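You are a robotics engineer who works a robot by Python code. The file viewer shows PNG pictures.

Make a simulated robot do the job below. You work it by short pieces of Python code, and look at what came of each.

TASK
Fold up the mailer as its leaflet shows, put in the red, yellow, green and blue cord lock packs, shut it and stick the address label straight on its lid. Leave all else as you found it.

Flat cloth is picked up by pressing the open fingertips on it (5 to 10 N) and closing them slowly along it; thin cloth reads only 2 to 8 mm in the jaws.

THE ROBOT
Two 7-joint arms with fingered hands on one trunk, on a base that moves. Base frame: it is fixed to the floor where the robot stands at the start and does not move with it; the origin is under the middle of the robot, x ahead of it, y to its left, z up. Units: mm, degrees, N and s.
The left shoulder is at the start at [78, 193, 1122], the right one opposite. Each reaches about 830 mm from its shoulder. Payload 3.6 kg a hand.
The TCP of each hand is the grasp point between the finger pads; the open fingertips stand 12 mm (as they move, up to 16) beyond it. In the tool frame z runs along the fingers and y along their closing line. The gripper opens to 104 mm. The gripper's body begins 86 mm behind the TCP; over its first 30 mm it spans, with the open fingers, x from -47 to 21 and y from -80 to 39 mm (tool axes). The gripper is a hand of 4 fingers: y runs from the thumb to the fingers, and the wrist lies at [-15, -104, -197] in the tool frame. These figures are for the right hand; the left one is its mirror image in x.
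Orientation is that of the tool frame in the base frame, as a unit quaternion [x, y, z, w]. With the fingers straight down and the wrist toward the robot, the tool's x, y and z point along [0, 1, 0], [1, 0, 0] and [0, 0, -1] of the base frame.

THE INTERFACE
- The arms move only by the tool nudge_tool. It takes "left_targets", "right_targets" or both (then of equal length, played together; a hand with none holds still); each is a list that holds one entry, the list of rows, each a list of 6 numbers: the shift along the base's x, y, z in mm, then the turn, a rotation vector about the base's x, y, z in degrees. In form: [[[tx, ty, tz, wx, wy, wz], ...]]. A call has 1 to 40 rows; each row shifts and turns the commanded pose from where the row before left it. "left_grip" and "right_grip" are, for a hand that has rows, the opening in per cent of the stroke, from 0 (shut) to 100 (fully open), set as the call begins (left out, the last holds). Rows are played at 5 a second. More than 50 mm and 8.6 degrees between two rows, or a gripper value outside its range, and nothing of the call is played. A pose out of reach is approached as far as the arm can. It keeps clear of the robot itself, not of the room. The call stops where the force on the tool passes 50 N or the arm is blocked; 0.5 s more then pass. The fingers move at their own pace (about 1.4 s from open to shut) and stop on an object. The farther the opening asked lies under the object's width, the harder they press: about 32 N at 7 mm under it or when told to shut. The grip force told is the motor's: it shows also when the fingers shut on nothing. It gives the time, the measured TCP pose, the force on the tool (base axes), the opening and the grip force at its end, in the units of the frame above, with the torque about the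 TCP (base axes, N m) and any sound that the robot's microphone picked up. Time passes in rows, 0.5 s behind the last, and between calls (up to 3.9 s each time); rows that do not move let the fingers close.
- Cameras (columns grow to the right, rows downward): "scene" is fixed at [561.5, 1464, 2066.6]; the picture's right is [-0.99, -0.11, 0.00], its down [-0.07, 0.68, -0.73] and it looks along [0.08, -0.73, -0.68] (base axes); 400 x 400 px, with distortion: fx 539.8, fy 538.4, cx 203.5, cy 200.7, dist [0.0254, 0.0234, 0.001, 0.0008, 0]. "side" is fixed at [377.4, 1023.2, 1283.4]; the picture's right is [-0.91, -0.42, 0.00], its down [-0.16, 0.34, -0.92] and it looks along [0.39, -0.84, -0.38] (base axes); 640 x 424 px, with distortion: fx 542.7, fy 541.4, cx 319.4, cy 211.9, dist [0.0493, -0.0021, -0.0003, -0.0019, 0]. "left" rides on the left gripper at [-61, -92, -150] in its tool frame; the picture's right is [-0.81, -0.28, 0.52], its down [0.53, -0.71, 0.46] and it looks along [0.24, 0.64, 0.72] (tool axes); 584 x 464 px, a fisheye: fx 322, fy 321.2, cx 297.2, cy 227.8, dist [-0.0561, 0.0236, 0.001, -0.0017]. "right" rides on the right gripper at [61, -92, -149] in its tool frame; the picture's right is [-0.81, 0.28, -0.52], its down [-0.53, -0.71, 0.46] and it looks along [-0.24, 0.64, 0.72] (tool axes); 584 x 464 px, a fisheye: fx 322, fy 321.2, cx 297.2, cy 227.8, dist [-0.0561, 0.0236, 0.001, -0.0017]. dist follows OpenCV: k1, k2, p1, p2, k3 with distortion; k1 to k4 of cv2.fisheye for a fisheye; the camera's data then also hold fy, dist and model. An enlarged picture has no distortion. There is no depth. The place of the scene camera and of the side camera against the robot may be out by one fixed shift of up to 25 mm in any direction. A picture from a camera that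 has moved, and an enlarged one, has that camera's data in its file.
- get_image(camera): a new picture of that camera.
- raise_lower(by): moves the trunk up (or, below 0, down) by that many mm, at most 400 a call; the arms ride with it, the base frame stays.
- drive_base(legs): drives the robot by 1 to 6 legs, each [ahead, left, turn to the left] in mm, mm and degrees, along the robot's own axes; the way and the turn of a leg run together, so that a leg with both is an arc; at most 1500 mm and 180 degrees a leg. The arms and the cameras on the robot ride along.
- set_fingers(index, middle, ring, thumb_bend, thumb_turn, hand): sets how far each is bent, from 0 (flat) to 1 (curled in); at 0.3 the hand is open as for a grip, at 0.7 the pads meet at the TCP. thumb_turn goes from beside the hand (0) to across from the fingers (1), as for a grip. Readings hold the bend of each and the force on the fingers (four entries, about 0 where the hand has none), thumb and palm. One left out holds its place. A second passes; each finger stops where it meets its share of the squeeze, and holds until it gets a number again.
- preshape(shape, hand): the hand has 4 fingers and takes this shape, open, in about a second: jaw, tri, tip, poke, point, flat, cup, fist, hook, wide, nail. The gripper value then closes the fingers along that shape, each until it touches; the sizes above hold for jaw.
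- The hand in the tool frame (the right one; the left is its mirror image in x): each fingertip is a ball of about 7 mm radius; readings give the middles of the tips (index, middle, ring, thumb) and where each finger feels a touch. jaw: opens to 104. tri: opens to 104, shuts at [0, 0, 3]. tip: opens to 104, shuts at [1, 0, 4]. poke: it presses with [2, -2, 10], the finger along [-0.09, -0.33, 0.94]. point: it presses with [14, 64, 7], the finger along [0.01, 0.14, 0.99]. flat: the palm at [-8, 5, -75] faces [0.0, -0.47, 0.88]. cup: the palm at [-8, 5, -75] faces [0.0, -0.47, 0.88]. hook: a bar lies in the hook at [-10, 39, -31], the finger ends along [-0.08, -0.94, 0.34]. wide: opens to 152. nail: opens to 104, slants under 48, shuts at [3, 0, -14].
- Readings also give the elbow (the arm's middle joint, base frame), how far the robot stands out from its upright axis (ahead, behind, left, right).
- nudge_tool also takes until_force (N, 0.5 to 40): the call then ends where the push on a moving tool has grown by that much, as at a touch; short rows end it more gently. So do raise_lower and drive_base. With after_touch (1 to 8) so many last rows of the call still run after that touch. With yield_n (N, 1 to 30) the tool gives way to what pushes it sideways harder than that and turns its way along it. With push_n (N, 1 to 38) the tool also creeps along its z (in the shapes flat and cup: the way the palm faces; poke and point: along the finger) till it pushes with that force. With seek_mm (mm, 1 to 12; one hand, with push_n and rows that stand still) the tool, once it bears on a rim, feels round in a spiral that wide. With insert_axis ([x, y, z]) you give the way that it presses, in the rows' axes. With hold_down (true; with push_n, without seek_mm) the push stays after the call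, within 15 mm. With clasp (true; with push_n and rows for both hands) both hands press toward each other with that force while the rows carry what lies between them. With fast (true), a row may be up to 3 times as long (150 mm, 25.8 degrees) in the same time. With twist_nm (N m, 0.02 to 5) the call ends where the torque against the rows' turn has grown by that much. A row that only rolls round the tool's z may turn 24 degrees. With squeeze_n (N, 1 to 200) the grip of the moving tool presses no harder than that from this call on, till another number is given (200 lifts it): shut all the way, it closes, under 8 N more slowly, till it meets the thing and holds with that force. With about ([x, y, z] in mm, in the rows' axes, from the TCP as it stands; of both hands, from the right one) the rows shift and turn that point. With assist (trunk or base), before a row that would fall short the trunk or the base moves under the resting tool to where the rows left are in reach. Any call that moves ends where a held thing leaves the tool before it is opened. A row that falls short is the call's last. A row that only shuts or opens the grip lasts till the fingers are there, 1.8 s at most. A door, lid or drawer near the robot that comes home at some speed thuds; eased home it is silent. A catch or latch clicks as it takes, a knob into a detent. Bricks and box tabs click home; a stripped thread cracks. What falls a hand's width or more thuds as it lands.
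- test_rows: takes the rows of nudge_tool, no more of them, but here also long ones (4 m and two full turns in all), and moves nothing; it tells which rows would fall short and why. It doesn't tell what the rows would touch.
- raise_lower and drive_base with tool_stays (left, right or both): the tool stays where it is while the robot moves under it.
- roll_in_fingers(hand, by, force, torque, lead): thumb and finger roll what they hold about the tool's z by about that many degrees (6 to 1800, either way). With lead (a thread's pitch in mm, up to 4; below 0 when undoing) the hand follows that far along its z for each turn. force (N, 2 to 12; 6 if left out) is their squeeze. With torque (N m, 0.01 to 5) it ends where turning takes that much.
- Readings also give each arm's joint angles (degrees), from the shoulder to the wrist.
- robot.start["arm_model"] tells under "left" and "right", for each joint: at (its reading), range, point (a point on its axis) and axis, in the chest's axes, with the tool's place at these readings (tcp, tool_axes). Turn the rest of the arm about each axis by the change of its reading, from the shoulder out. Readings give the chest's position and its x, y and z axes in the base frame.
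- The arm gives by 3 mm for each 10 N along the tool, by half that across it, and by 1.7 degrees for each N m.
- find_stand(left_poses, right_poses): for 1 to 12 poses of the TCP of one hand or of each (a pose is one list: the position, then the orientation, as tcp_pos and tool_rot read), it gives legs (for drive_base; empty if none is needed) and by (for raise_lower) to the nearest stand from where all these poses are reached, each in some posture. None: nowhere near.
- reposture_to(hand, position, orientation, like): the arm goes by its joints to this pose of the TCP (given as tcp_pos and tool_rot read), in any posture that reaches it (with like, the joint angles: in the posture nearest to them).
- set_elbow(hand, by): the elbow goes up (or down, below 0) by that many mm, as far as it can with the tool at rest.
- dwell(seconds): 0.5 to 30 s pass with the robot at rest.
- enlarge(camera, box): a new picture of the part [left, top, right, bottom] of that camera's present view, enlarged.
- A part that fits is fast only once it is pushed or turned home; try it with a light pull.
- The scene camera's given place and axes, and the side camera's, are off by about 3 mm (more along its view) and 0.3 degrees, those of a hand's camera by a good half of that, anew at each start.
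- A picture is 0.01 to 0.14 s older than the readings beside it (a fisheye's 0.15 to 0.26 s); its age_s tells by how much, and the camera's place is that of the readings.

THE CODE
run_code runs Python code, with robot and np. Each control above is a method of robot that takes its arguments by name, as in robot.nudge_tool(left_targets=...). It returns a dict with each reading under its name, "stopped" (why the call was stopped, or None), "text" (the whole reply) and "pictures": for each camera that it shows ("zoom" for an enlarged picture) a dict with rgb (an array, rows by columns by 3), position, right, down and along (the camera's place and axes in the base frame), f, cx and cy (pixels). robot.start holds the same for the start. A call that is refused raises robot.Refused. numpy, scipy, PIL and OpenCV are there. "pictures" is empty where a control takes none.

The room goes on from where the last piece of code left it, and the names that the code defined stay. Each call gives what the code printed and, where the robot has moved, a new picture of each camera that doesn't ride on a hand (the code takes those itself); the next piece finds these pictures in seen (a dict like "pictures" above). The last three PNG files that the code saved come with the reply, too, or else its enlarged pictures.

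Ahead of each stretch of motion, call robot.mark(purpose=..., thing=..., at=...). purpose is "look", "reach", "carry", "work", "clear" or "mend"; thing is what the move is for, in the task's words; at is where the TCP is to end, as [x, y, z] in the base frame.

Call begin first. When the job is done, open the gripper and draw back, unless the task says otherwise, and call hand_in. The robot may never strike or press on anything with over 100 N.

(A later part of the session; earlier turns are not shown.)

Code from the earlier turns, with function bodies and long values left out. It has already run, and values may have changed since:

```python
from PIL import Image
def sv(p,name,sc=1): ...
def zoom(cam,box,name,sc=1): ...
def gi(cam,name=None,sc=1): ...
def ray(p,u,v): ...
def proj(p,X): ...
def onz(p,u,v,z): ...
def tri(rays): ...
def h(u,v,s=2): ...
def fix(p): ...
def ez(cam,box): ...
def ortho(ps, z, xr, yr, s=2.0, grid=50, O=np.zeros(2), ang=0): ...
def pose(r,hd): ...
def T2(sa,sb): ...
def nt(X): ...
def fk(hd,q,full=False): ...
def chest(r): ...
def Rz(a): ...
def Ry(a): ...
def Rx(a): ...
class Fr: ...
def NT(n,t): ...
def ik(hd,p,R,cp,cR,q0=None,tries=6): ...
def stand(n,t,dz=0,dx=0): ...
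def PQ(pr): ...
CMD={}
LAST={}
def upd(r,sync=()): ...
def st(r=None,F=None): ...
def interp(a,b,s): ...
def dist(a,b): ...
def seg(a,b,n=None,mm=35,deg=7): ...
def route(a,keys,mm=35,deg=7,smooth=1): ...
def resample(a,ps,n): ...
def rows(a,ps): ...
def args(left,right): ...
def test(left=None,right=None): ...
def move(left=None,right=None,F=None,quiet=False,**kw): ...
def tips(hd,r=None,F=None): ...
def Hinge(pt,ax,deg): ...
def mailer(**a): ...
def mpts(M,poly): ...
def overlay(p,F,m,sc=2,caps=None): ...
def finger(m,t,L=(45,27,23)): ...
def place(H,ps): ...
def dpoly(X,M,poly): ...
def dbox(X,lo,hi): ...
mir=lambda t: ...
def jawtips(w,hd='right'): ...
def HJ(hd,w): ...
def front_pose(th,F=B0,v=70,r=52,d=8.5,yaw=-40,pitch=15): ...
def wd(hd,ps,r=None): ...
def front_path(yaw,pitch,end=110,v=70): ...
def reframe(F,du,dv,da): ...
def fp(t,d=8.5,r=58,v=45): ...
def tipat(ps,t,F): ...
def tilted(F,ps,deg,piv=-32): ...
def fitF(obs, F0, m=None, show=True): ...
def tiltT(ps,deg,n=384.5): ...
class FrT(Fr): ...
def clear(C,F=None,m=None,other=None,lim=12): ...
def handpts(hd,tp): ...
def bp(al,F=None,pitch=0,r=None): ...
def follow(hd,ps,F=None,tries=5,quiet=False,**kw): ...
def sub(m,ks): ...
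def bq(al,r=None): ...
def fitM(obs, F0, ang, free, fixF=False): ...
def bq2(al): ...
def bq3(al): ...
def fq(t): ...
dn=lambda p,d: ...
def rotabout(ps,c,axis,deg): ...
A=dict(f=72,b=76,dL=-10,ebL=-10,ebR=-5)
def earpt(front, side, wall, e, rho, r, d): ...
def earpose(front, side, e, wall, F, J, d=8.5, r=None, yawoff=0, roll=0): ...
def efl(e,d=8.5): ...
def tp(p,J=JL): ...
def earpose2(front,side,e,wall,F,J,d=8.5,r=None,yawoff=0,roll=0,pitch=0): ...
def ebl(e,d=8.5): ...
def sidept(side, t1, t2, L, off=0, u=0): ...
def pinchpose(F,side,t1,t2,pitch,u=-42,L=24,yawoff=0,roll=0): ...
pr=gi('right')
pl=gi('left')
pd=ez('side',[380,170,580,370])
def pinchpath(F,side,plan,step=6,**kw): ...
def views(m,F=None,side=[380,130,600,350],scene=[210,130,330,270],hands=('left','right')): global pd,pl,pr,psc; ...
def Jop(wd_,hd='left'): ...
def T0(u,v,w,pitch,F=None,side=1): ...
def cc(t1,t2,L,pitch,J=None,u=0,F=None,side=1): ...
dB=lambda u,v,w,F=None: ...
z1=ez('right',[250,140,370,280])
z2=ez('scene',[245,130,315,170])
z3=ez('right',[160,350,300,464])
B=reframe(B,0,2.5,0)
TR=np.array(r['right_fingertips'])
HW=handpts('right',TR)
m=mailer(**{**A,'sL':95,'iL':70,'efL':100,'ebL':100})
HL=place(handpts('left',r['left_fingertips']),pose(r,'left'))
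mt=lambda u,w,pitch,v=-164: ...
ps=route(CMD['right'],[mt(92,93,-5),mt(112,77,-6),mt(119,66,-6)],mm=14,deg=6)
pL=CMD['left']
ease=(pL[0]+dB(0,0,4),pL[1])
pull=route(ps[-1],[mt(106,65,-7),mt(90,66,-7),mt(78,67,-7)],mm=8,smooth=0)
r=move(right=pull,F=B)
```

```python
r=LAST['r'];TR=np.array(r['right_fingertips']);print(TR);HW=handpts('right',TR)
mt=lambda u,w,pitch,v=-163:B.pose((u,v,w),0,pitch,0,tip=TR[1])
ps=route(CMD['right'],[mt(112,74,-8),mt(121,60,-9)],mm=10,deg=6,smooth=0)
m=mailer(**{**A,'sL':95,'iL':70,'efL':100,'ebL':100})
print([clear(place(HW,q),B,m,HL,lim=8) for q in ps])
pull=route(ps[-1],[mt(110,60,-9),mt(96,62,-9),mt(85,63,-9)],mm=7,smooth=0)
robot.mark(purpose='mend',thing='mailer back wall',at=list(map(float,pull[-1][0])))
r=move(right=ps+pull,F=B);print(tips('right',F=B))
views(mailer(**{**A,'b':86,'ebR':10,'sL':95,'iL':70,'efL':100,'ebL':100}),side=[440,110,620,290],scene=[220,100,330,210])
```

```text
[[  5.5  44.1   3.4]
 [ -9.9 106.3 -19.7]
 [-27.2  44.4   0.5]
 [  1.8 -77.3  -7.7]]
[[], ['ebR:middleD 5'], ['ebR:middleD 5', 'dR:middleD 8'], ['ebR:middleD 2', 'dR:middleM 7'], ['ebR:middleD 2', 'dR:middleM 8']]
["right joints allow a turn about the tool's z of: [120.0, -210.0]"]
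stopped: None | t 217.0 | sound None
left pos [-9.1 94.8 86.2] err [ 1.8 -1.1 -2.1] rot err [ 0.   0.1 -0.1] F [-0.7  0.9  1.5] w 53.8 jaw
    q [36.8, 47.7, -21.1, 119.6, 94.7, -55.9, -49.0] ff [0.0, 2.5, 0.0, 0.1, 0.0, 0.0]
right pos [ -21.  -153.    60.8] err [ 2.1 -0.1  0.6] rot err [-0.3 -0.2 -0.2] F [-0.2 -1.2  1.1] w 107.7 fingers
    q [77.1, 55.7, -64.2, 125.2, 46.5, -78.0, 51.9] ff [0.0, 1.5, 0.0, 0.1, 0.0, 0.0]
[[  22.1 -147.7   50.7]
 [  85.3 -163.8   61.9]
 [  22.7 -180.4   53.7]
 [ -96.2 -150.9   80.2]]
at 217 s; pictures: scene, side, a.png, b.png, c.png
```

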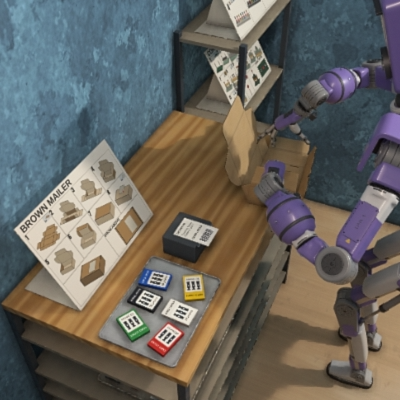

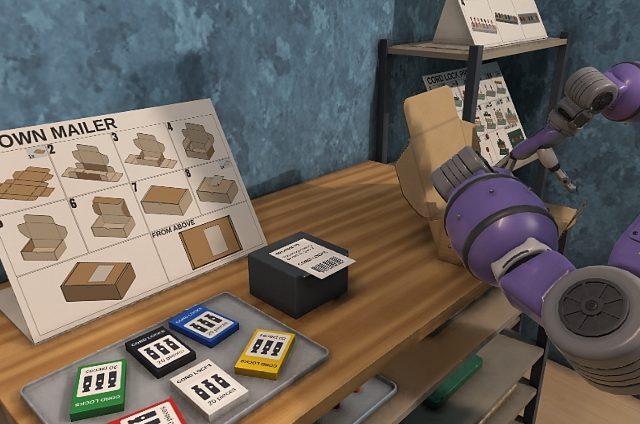

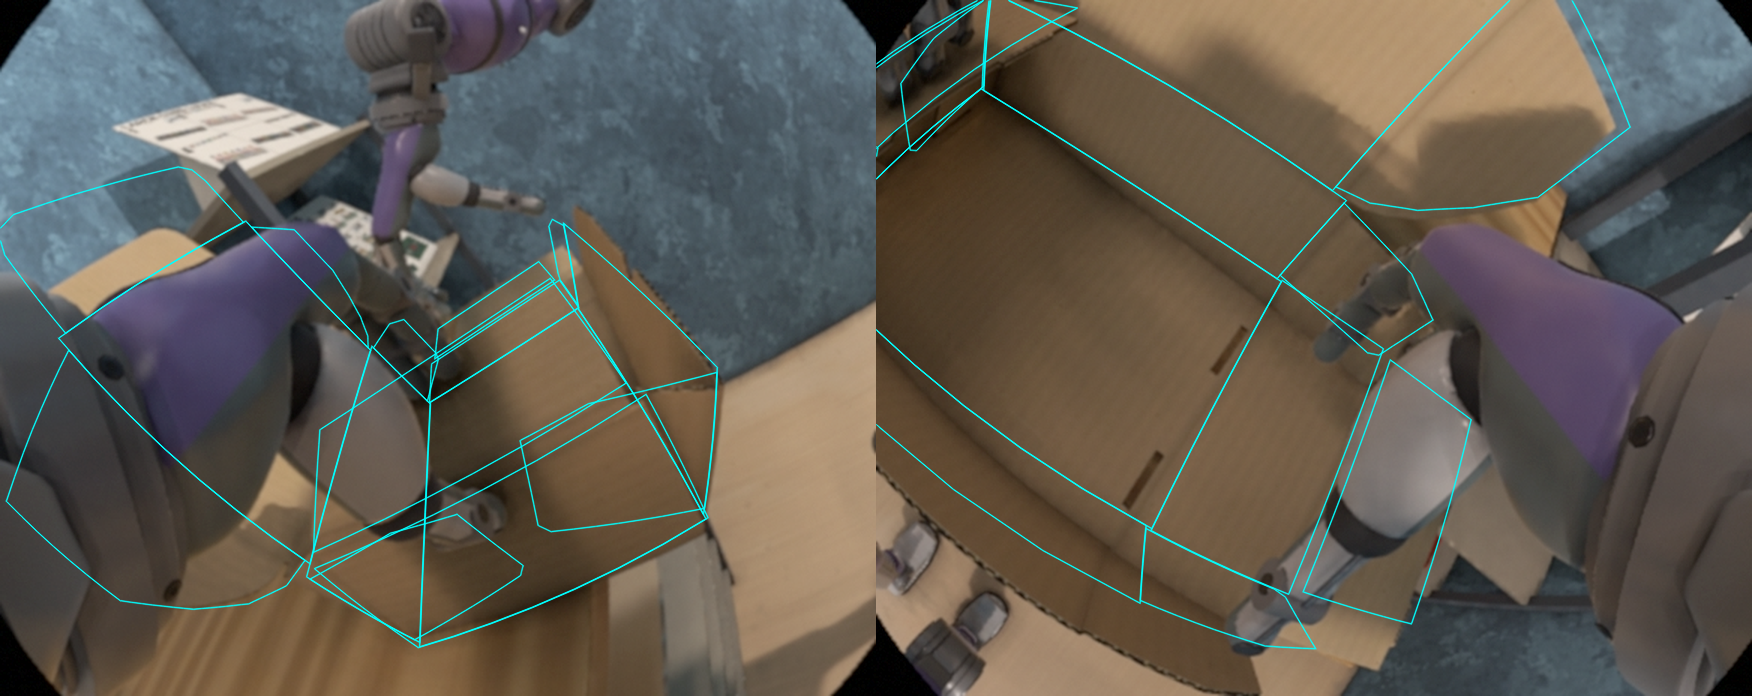

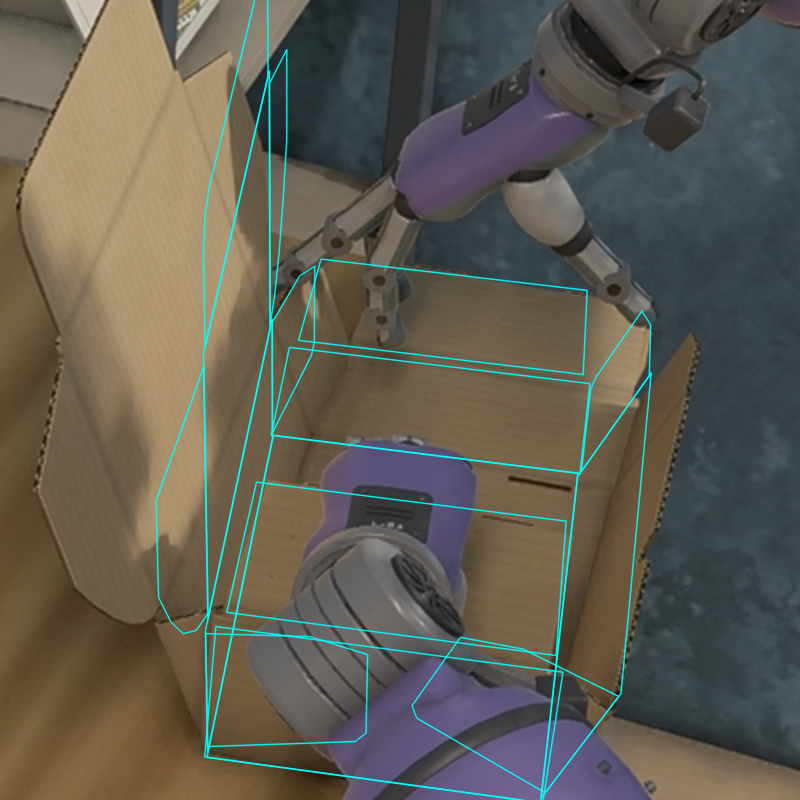

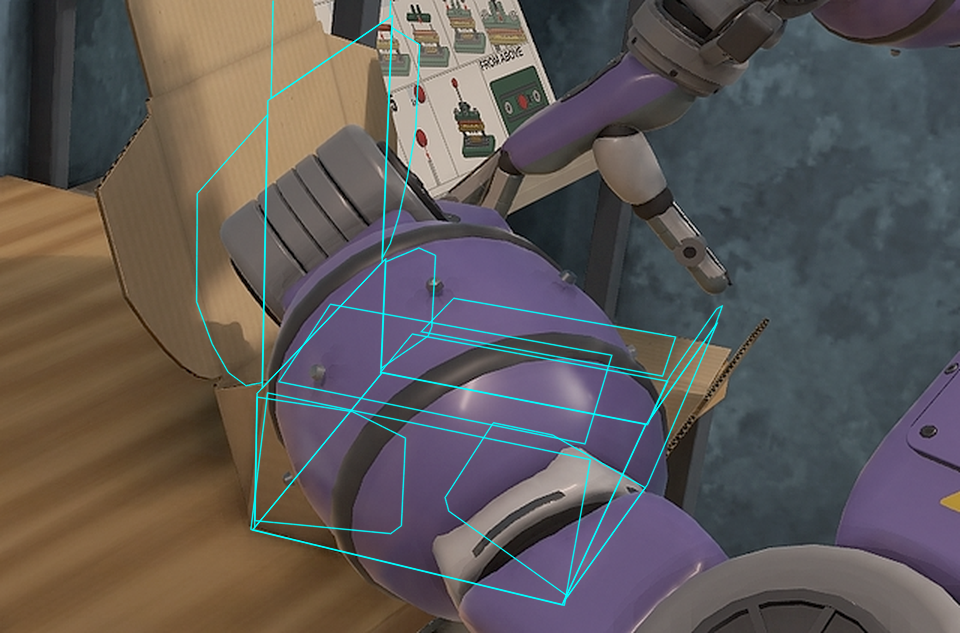

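```python
obs=[(pr,369,327,1.5,'base',(56,-115)),(pr,339,373,1.5,'base',(25,-115)),(pr,284,453,1.5,'base',(-25,-115)),(pr,251,507,1.5,'base',(-56,-115)),
(psc,571,489,2,'base',(-56,-115)),(psc,509,479,2,'base',(-25,-115)),(pl,706,530,1.5,'base',(-77,122)),(pl,713,388,1.5,'front',(-152,119)),(psc,693,335,2,'efR',(-134,-192)),(psc,157,622,2,'back',(152,119)),(psc,229,52,2,'dR',(271,-177)),(pd,765,319,1.5,'efR',(-134,-192))]
B1,a_=fitM(obs,B,{**A},['f','b'])
m=mailer(**{**a_,'sL':95,'iL':66,'efL':100,'ebL':100,'ebR':0})
im=Image.new('RGB',(1752,696));im.paste(overlay(pl,B1,m,1.5),(0,0));im.paste(overlay(pr,B1,m,1.5),(876,0));im.save('a.png');overlay(psc,B1,m,2).save('b.png')
print(tips('left',F=B1),tips('right',F=B1))
print([np.round(nt(x)) for x in B1.P([[-74,-278,0],[74,-278,0],[-78,-197,0],[-77,122,0]])])
```

```text
frame n,t [422.1 160.2] ang 7.5 {'f': 69.0, 'b': 69.6, 'dL': -10.0, 'ebL': 76.0, 'ebR': -8.0, 'efL': 79.0, 'sL': 41.3, 'iL': 16.5} res [1.8 0.8 0.9 0.8 0.5 0.2 2.6 3.1 2.9 1.6 0.5 3.1]
[[-12.8  60.4  98.3]
 [  5.4  61.9  98.1]
 [ 21.1  64.6 102.5]
 [-11.6 123.1  67.7]] [[  44.  -145.9   50.7]
 [ 108.4 -156.1   61.9]
 [  47.7 -178.4   53.7]
 [ -73.5 -160.1   80.2]]
[array([ 385., -125.,  824.]), array([ 532., -106.,  824.]), array([371., -45., 824.]), array([330., 271., 824.])]
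at 217 s; pictures: a.png, b.png
```

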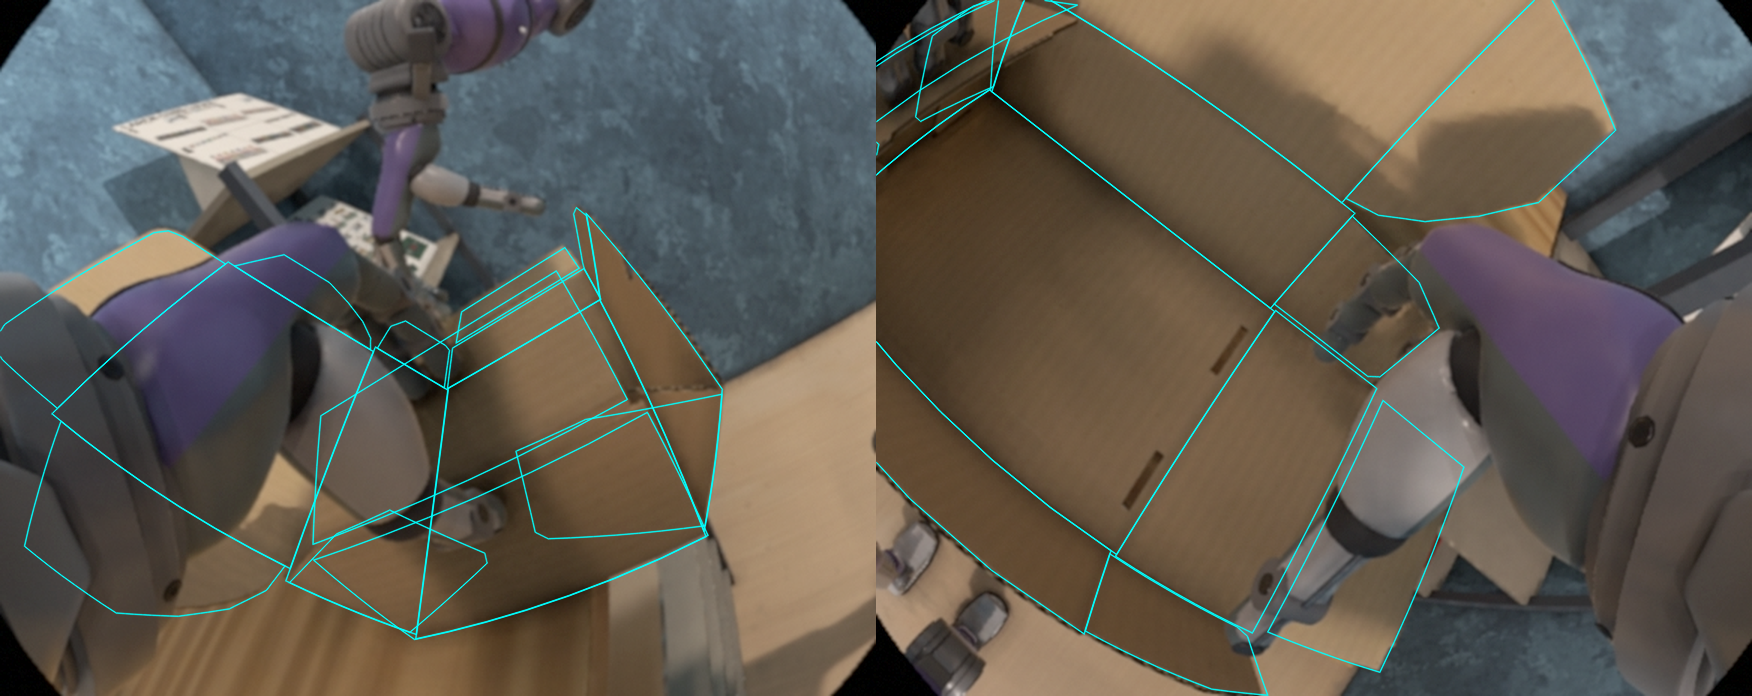

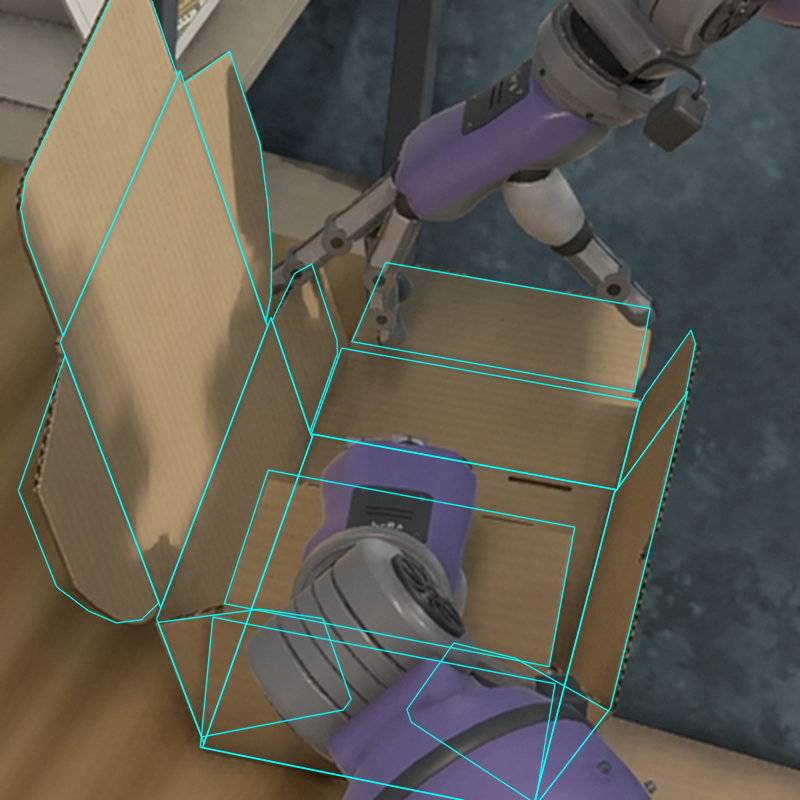

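```python
B=B1;A.update(f=69,b=69.5,ebR=2,dL=-4,sL=45,iL=24)
r=LAST['r'];J55=np.array(Jop(54));H55=handpts('left',J55)
lt=lambda u,v,w,p:B.pose((u,v,w),-90,p,0,tip=J55[1])
keys=[lt(5,88,126,26),lt(5,135,142,20),lt(5,174,146,10),lt(8,168,172,0),lt(12,60,168,0),lt(18,-20,110,0),lt(20,-28,40,0),lt(20,-28,14,0)]
ps=route(CMD['left'],keys,mm=35,deg=7)
HR=place(handpts('right',r['right_fingertips']),pose(r,'right'));m=mailer(**A)
for q in ps:print(tp(q,J55[[1,1,0,3]]),clear(place(H55,q),B,m,HR,lim=8))
print(robot.test_rows(**args(ps,None)[0])['text'][:80])
```

```text
[[4.0, 75.0, 113.0], [-13.0, 74.0, 113.0], [-11.0, 137.0, 83.0]] []
[[5.0, 91.0, 125.0], [-12.0, 90.0, 125.0], [-8.0, 153.0, 96.0]] []
[[5.0, 111.0, 134.0], [-12.0, 111.0, 134.0], [-7.0, 176.0, 108.0]] []
[[5.0, 134.0, 141.0], [-12.0, 134.0, 141.0], [-7.0, 199.0, 118.0]] ['iL:thumbD -7']
[[5.0, 154.0, 144.0], [-12.0, 154.0, 144.0], [-7.0, 221.0, 127.0]] ['iL:thumbD 7']
[[5.0, 168.0, 149.0], [-12.0, 168.0, 149.0], [-6.0, 237.0, 137.0]] []
[[7.0, 171.0, 159.0], [-11.0, 171.0, 159.0], [-5.0, 240.0, 154.0]] []
[[8.0, 162.0, 168.0], [-9.0, 162.0, 169.0], [-4.0, 231.0, 168.0]] []
[[9.0, 141.0, 171.0], [-8.0, 141.0, 171.0], [-3.0, 210.0, 172.0]] []
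[[10.0, 114.0, 170.0], [-7.0, 114.0, 170.0], [-2.0, 183.0, 171.0]] []
[[11.0, 87.0, 169.0], [-6.0, 87.0, 169.0], [-1.0, 156.0, 170.0]] []
[[12.0, 60.0, 163.0], [-5.0, 60.0, 164.0], [1.0, 129.0, 164.0]] []
[[14.0, 33.0, 149.0], [-3.0, 33.0, 149.0], [2.0, 103.0, 149.0]] []
[[16.0, 7.0, 129.0], [-1.0, 7.0, 129.0], [4.0, 76.0, 130.0]] []
[[18.0, -14.0, 109.0], [0.0, -14.0, 109.0], [6.0, 55.0, 110.0]] []
[[19.0, -23.0, 87.0], [1.0, -23.0, 87.0], [7.0, 47.0, 87.0]] []
[[19.0, -25.0, 63.0], [2.0, -25.0, 63.0], [8.0, 44.0, 64.0]] []
[[20.0, -27.0, 39.0], [3.0, -27.0, 39.0], [8.0, 42.0, 40.0]] []
[[20.0, -28.0, 14.0], [3.0, -28.0, 14.0], [8.0, 41.0, 15.0]] ['base:thumbD 7']
every row is in reach
left fingertips at the last pose, as now bent (base frame)
at 217 s; pictures: scene, side
```

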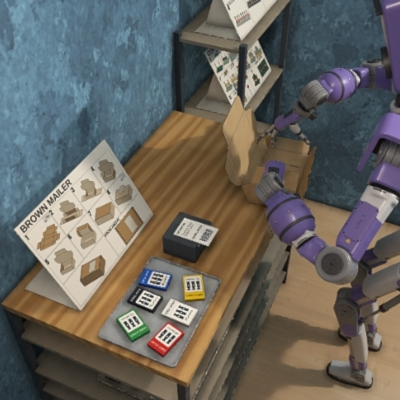

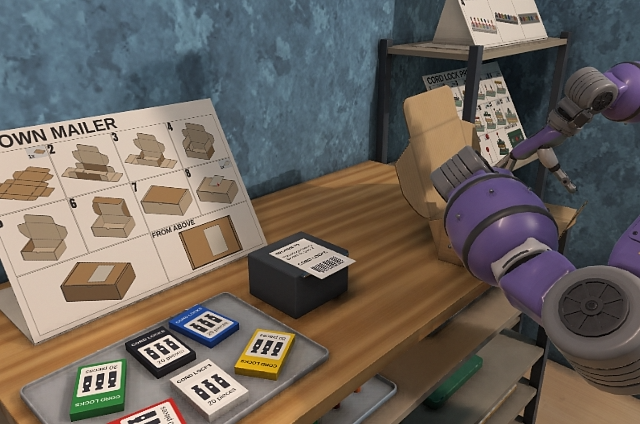

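```python
pR=CMD['right'];pR2=(pR[0]+dB(6,0,1),pR[1])
ps2=ps+[lt(20,-28,8,0),lt(20,-28,3,0),lt(20,-28,-1,0)]
robot.mark(purpose='mend',thing='mailer floor',at=list(map(float,ps2[-1][0])))
r=move(left=ps2,right=[pR2]*len(ps2),F=B);print(tips('left',F=B))
views(mailer(**A),side=[420,110,620,310],scene=[220,110,330,250])
```

```text
["left joints allow a turn about the tool's z of: [160.0, -130.0]", "right joints allow a turn about the tool's z of: [120.0, -210.0]"]
stopped: None | t 222.7 | sound None
left pos [ 9.8  6.6 11.7] err [1.4 0.4 8.7] rot err [-0.2  0.2  0.1] F [-2.   4.3 19.8] w 54.0 jaw
    q [63.3, 28.7, -51.1, 104.4, 65.2, -72.0, -28.9] ff [3.5, 6.2, 0.1, 0.0, 10.2, 0.1]
right pos [   6.7 -152.9   60.3] err [ 1.6  2.3 -0.9] rot err [-0.2  0.2 -0. ] F [ 0.4 -0.5 -0.1] w 107.7 fingers
    q [77.5, 54.9, -64.1, 123.8, 47.0, -77.9, 51.0] ff [0.1, 0.1, 0.0, 0.0, 0.1, 0.1]
[[  3.2 -26.1   7.5]
 [ 21.3 -26.3   7.9]
 [ 37.7 -28.2  11.8]
 [  9.5  42.5   8.1]]
at 223 s; pictures: scene, side, a.png, b.png, c.png
```

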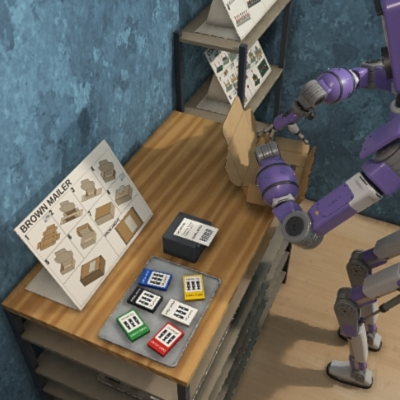

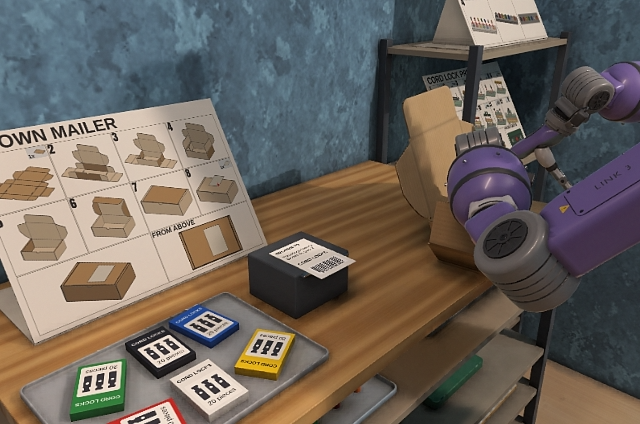

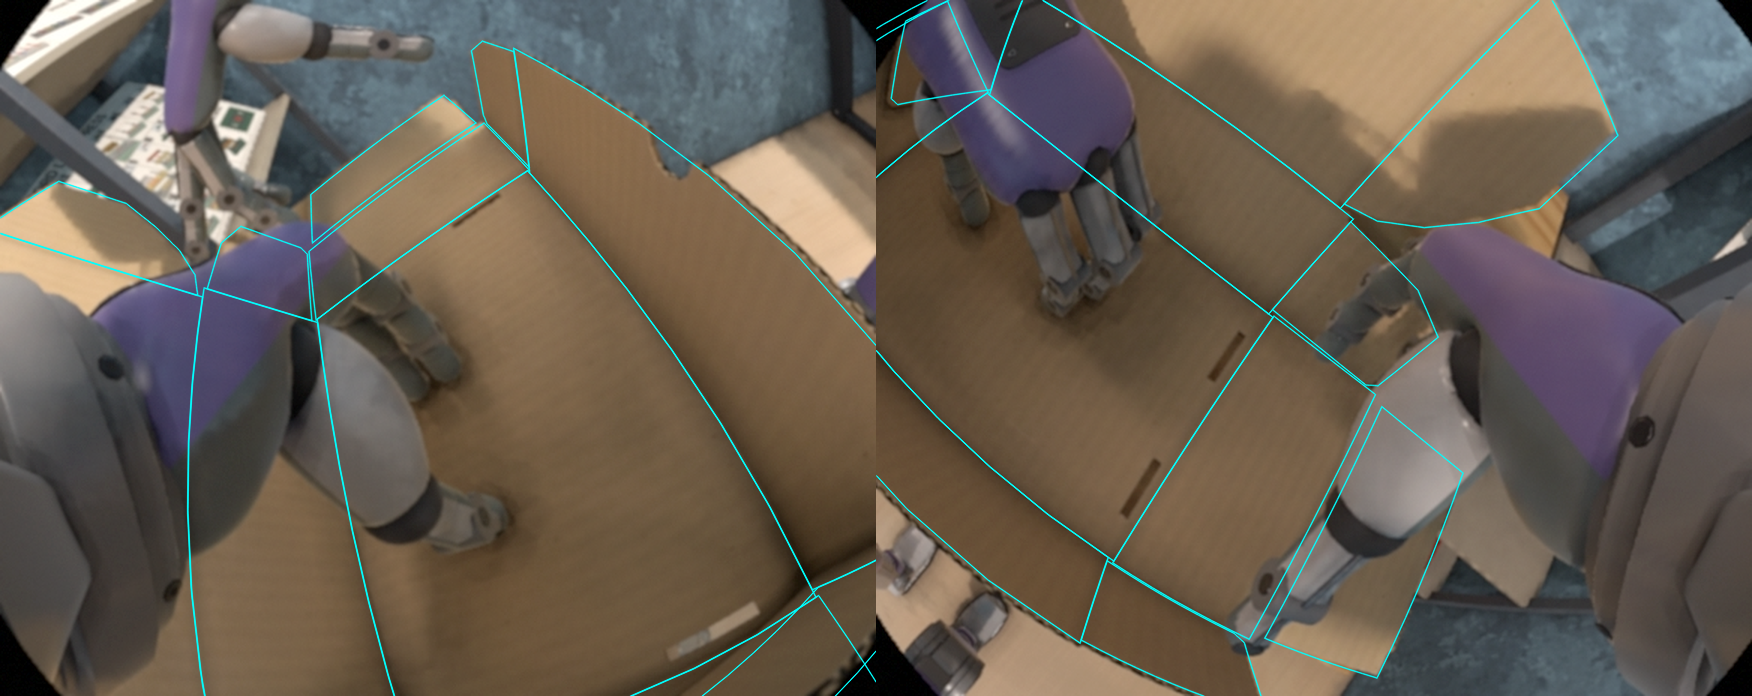

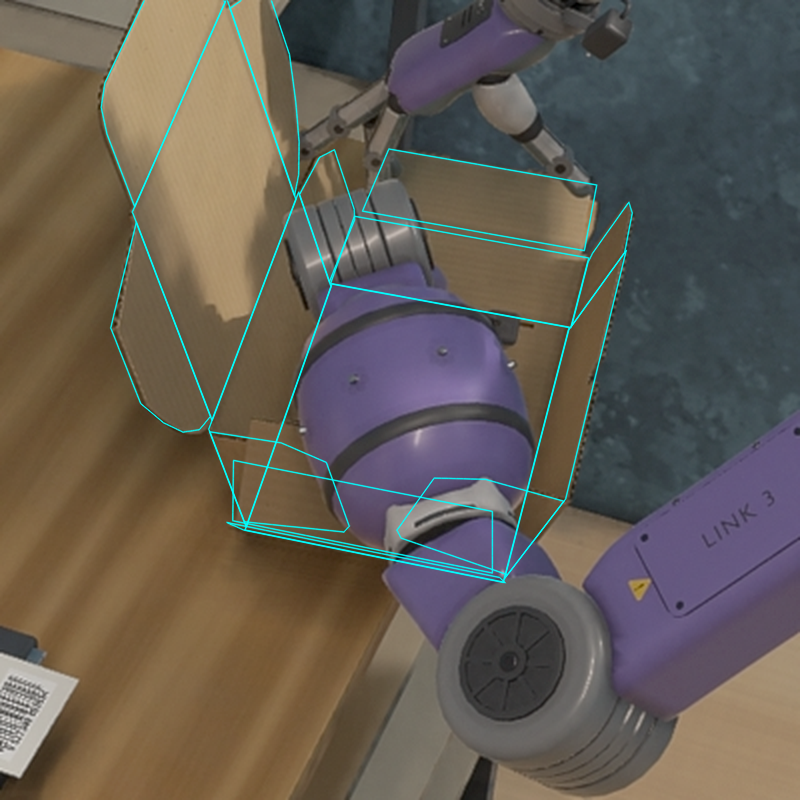

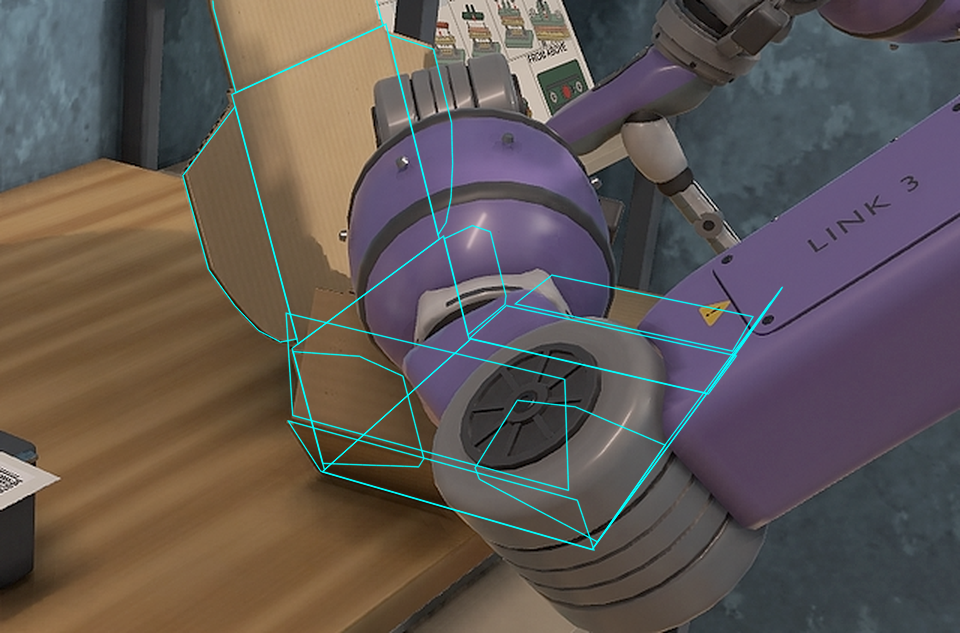

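```python
r=LAST['r'];TR=np.array(r['right_fingertips'])
mt=lambda u,w,pitch,v=-158,yaw=0:B.pose((u,v,w),yaw,pitch,0,tip=TR[1])
pull=route(CMD['right'],[mt(104,60,-9,-157,4),mt(90,62,-9,-157,2),mt(78,63,-9,-156,0),mt(68,64,-9,-155,0)],mm=7,smooth=0)
pL=CMD['left'];piv=B.P([[7,0,-1]])[0];ax=dB(0,1,0)
from scipy.spatial.transform import Rotation as Rot
def rot_about(p,piv,rv):
    Q=Rot.from_rotvec(rv,degrees=True);return (piv+Q.apply(p[0]-piv),Q*p[1])
n=len(pull);lean=[rot_about(pL,piv,ax*-min(8,8*(i+1)/4)) for i in range(n)]
print(np.round(B.inv(lean[-1][0]+lean[-1][1].apply([15,-104,-197]))))
m=mailer(**{**A,'b':92,'ebR':20});print(clear(place(H55,lean[-1]),B,sub(m,['lid','dL','back','tuck','front']),lim=25),clear(place(HW,pull[-1]),B,sub(m,['lid','dR','back','tuck','front','efR']),lim=25))
r=move(left=lean,right=pull,F=B);print(tips('right',F=B))
views(m,side=[420,110,620,310],scene=[220,110,330,250])
```

```text
[ -5. 110. 200.]
['table:indexD -5', 'lid:wrist 18', 'dL:wrist 18', 'tuck:wrist 21'] ['dR:middleM 15', 'front:thumbD 19', 'efR:thumbD 11']
["left joints allow a turn about the tool's z of: [170.0, -130.0]", "right joints allow a turn about the tool's z of: [100.0, -230.0]"]
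stopped: None | t 225.2 | sound None
left pos [ 9.8  4.9 11.8] err [ 1.6 -1.4  8.6] rot err [-0.9  0.4 -0.2] F [-2.1  3.5 20.6] w 54.1 jaw
    q [60.8, 30.6, -52.1, 110.8, 57.0, -68.3, -27.8] ff [13.5, 0.1, 0.1, 0.0, 7.6, 0.1]
right pos [ -41.2 -143.7   58.9] err [ 1.2 -0.  -0.9] rot err [-0.3  0.1 -0.3] F [-0.5 -0.1  0.7] w 107.5 fingers
    q [73.2, 57.3, -64.3, 134.6, 41.3, -84.1, 63.0] ff [0.0, 0.6, 0.0, 0.0, 0.1, 0.1]
[[   1.9 -138.5   48.6]
 [  70.3 -152.3   65.4]
 [   2.5 -171.2   51.6]
 [-116.3 -141.4   78.6]]
at 225 s; pictures: scene, side, a.png, b.png, c.png
```

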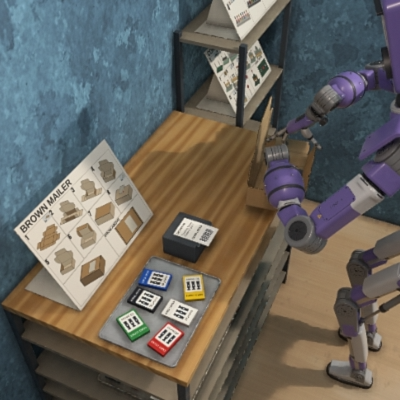

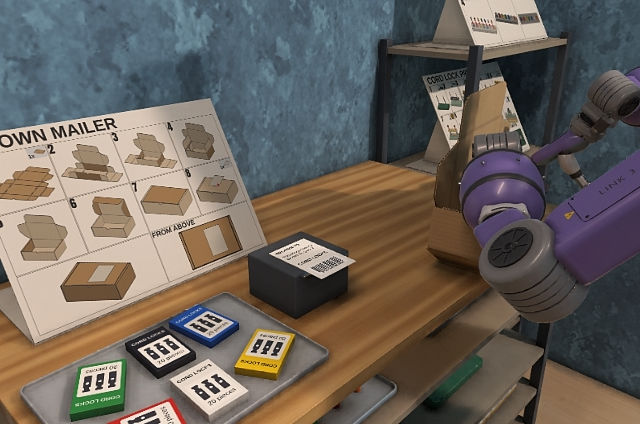

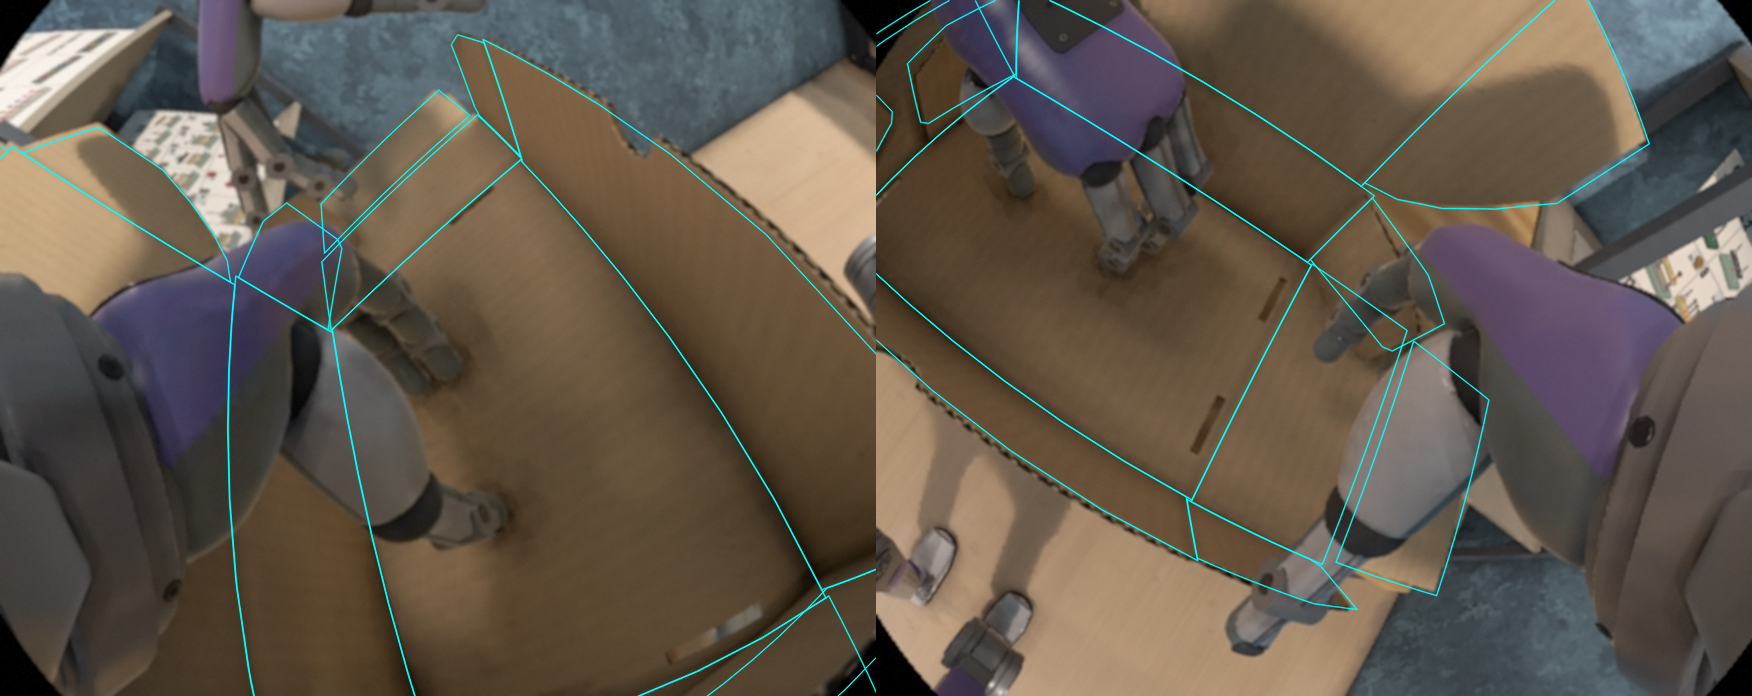

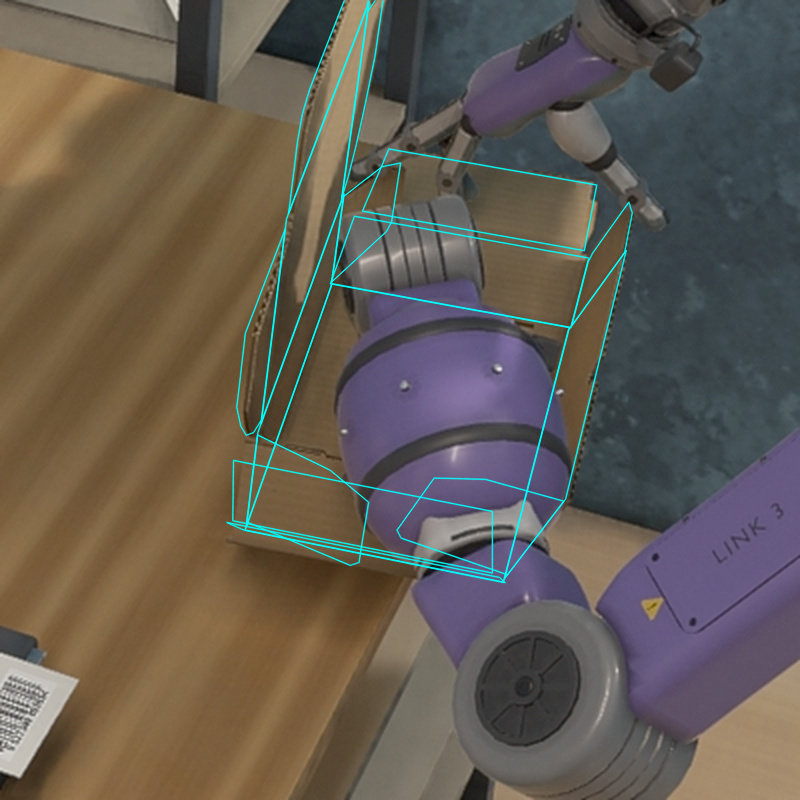

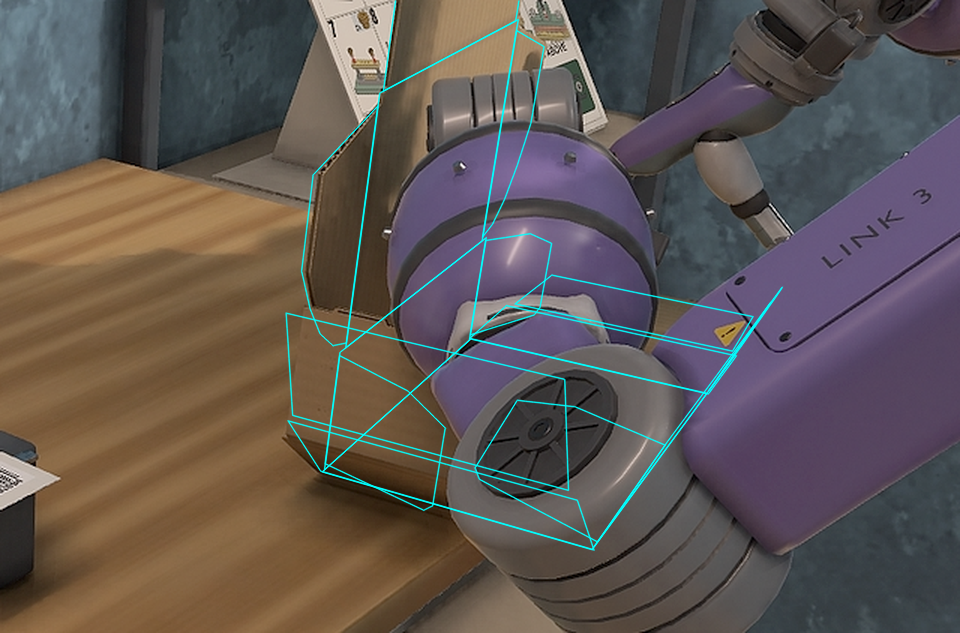

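```python
ps=route(CMD['right'],[mt(68,64,-2,-155),mt(82,63,-2,-155)],mm=6,deg=2,smooth=0)
robot.mark(purpose='mend',thing='mailer front wall',at=list(map(float,ps[-1][0])))
r=move(right=ps,F=B);print(tips('right',F=B),r.get('right_touch'))
A.update(f=87,b=86,ebR=22,sL=40,iL=40)
views(mailer(**A),side=[420,110,620,310],scene=[220,110,330,250])
```

```text
["right joints allow a turn about the tool's z of: [100.0, -230.0]"]
stopped: None | t 227.2 | sound None
left pos [10.   5.  11.9] err [ 1.8 -1.3  8.7] rot err [-0.6  0.2 -0.2] F [-1.9  3.4 22.1] w 54.3 jaw
    q [60.8, 30.5, -52.2, 110.7, 56.8, -68.4, -27.7] ff [10.7, 0.0, 0.1, 0.0, 11.2, 0.1]
right pos [ -24.  -142.3   47.5] err [3.2 1.  2.1] rot err [-0.3 -0.7 -0.4] F [ 0.5 -0.7  4.9] w 107.6 fingers
    q [70.4, 58.1, -66.9, 134.5, 29.9, -78.0, 65.7] ff [0.1, 3.3, 0.0, 0.0, 1.5, 0.0]
[[  20.  -137.1   43.1]
 [  79.8 -154.4   62.4]
 [  20.2 -169.8   46.1]
 [-101.8 -134.2   58.6]] [None, [-9.7, 86.2, -22.5], None, [4.8, -63.6, -18.9]]
at 228 s; pictures: scene, side, a.png, b.png, c.png
```

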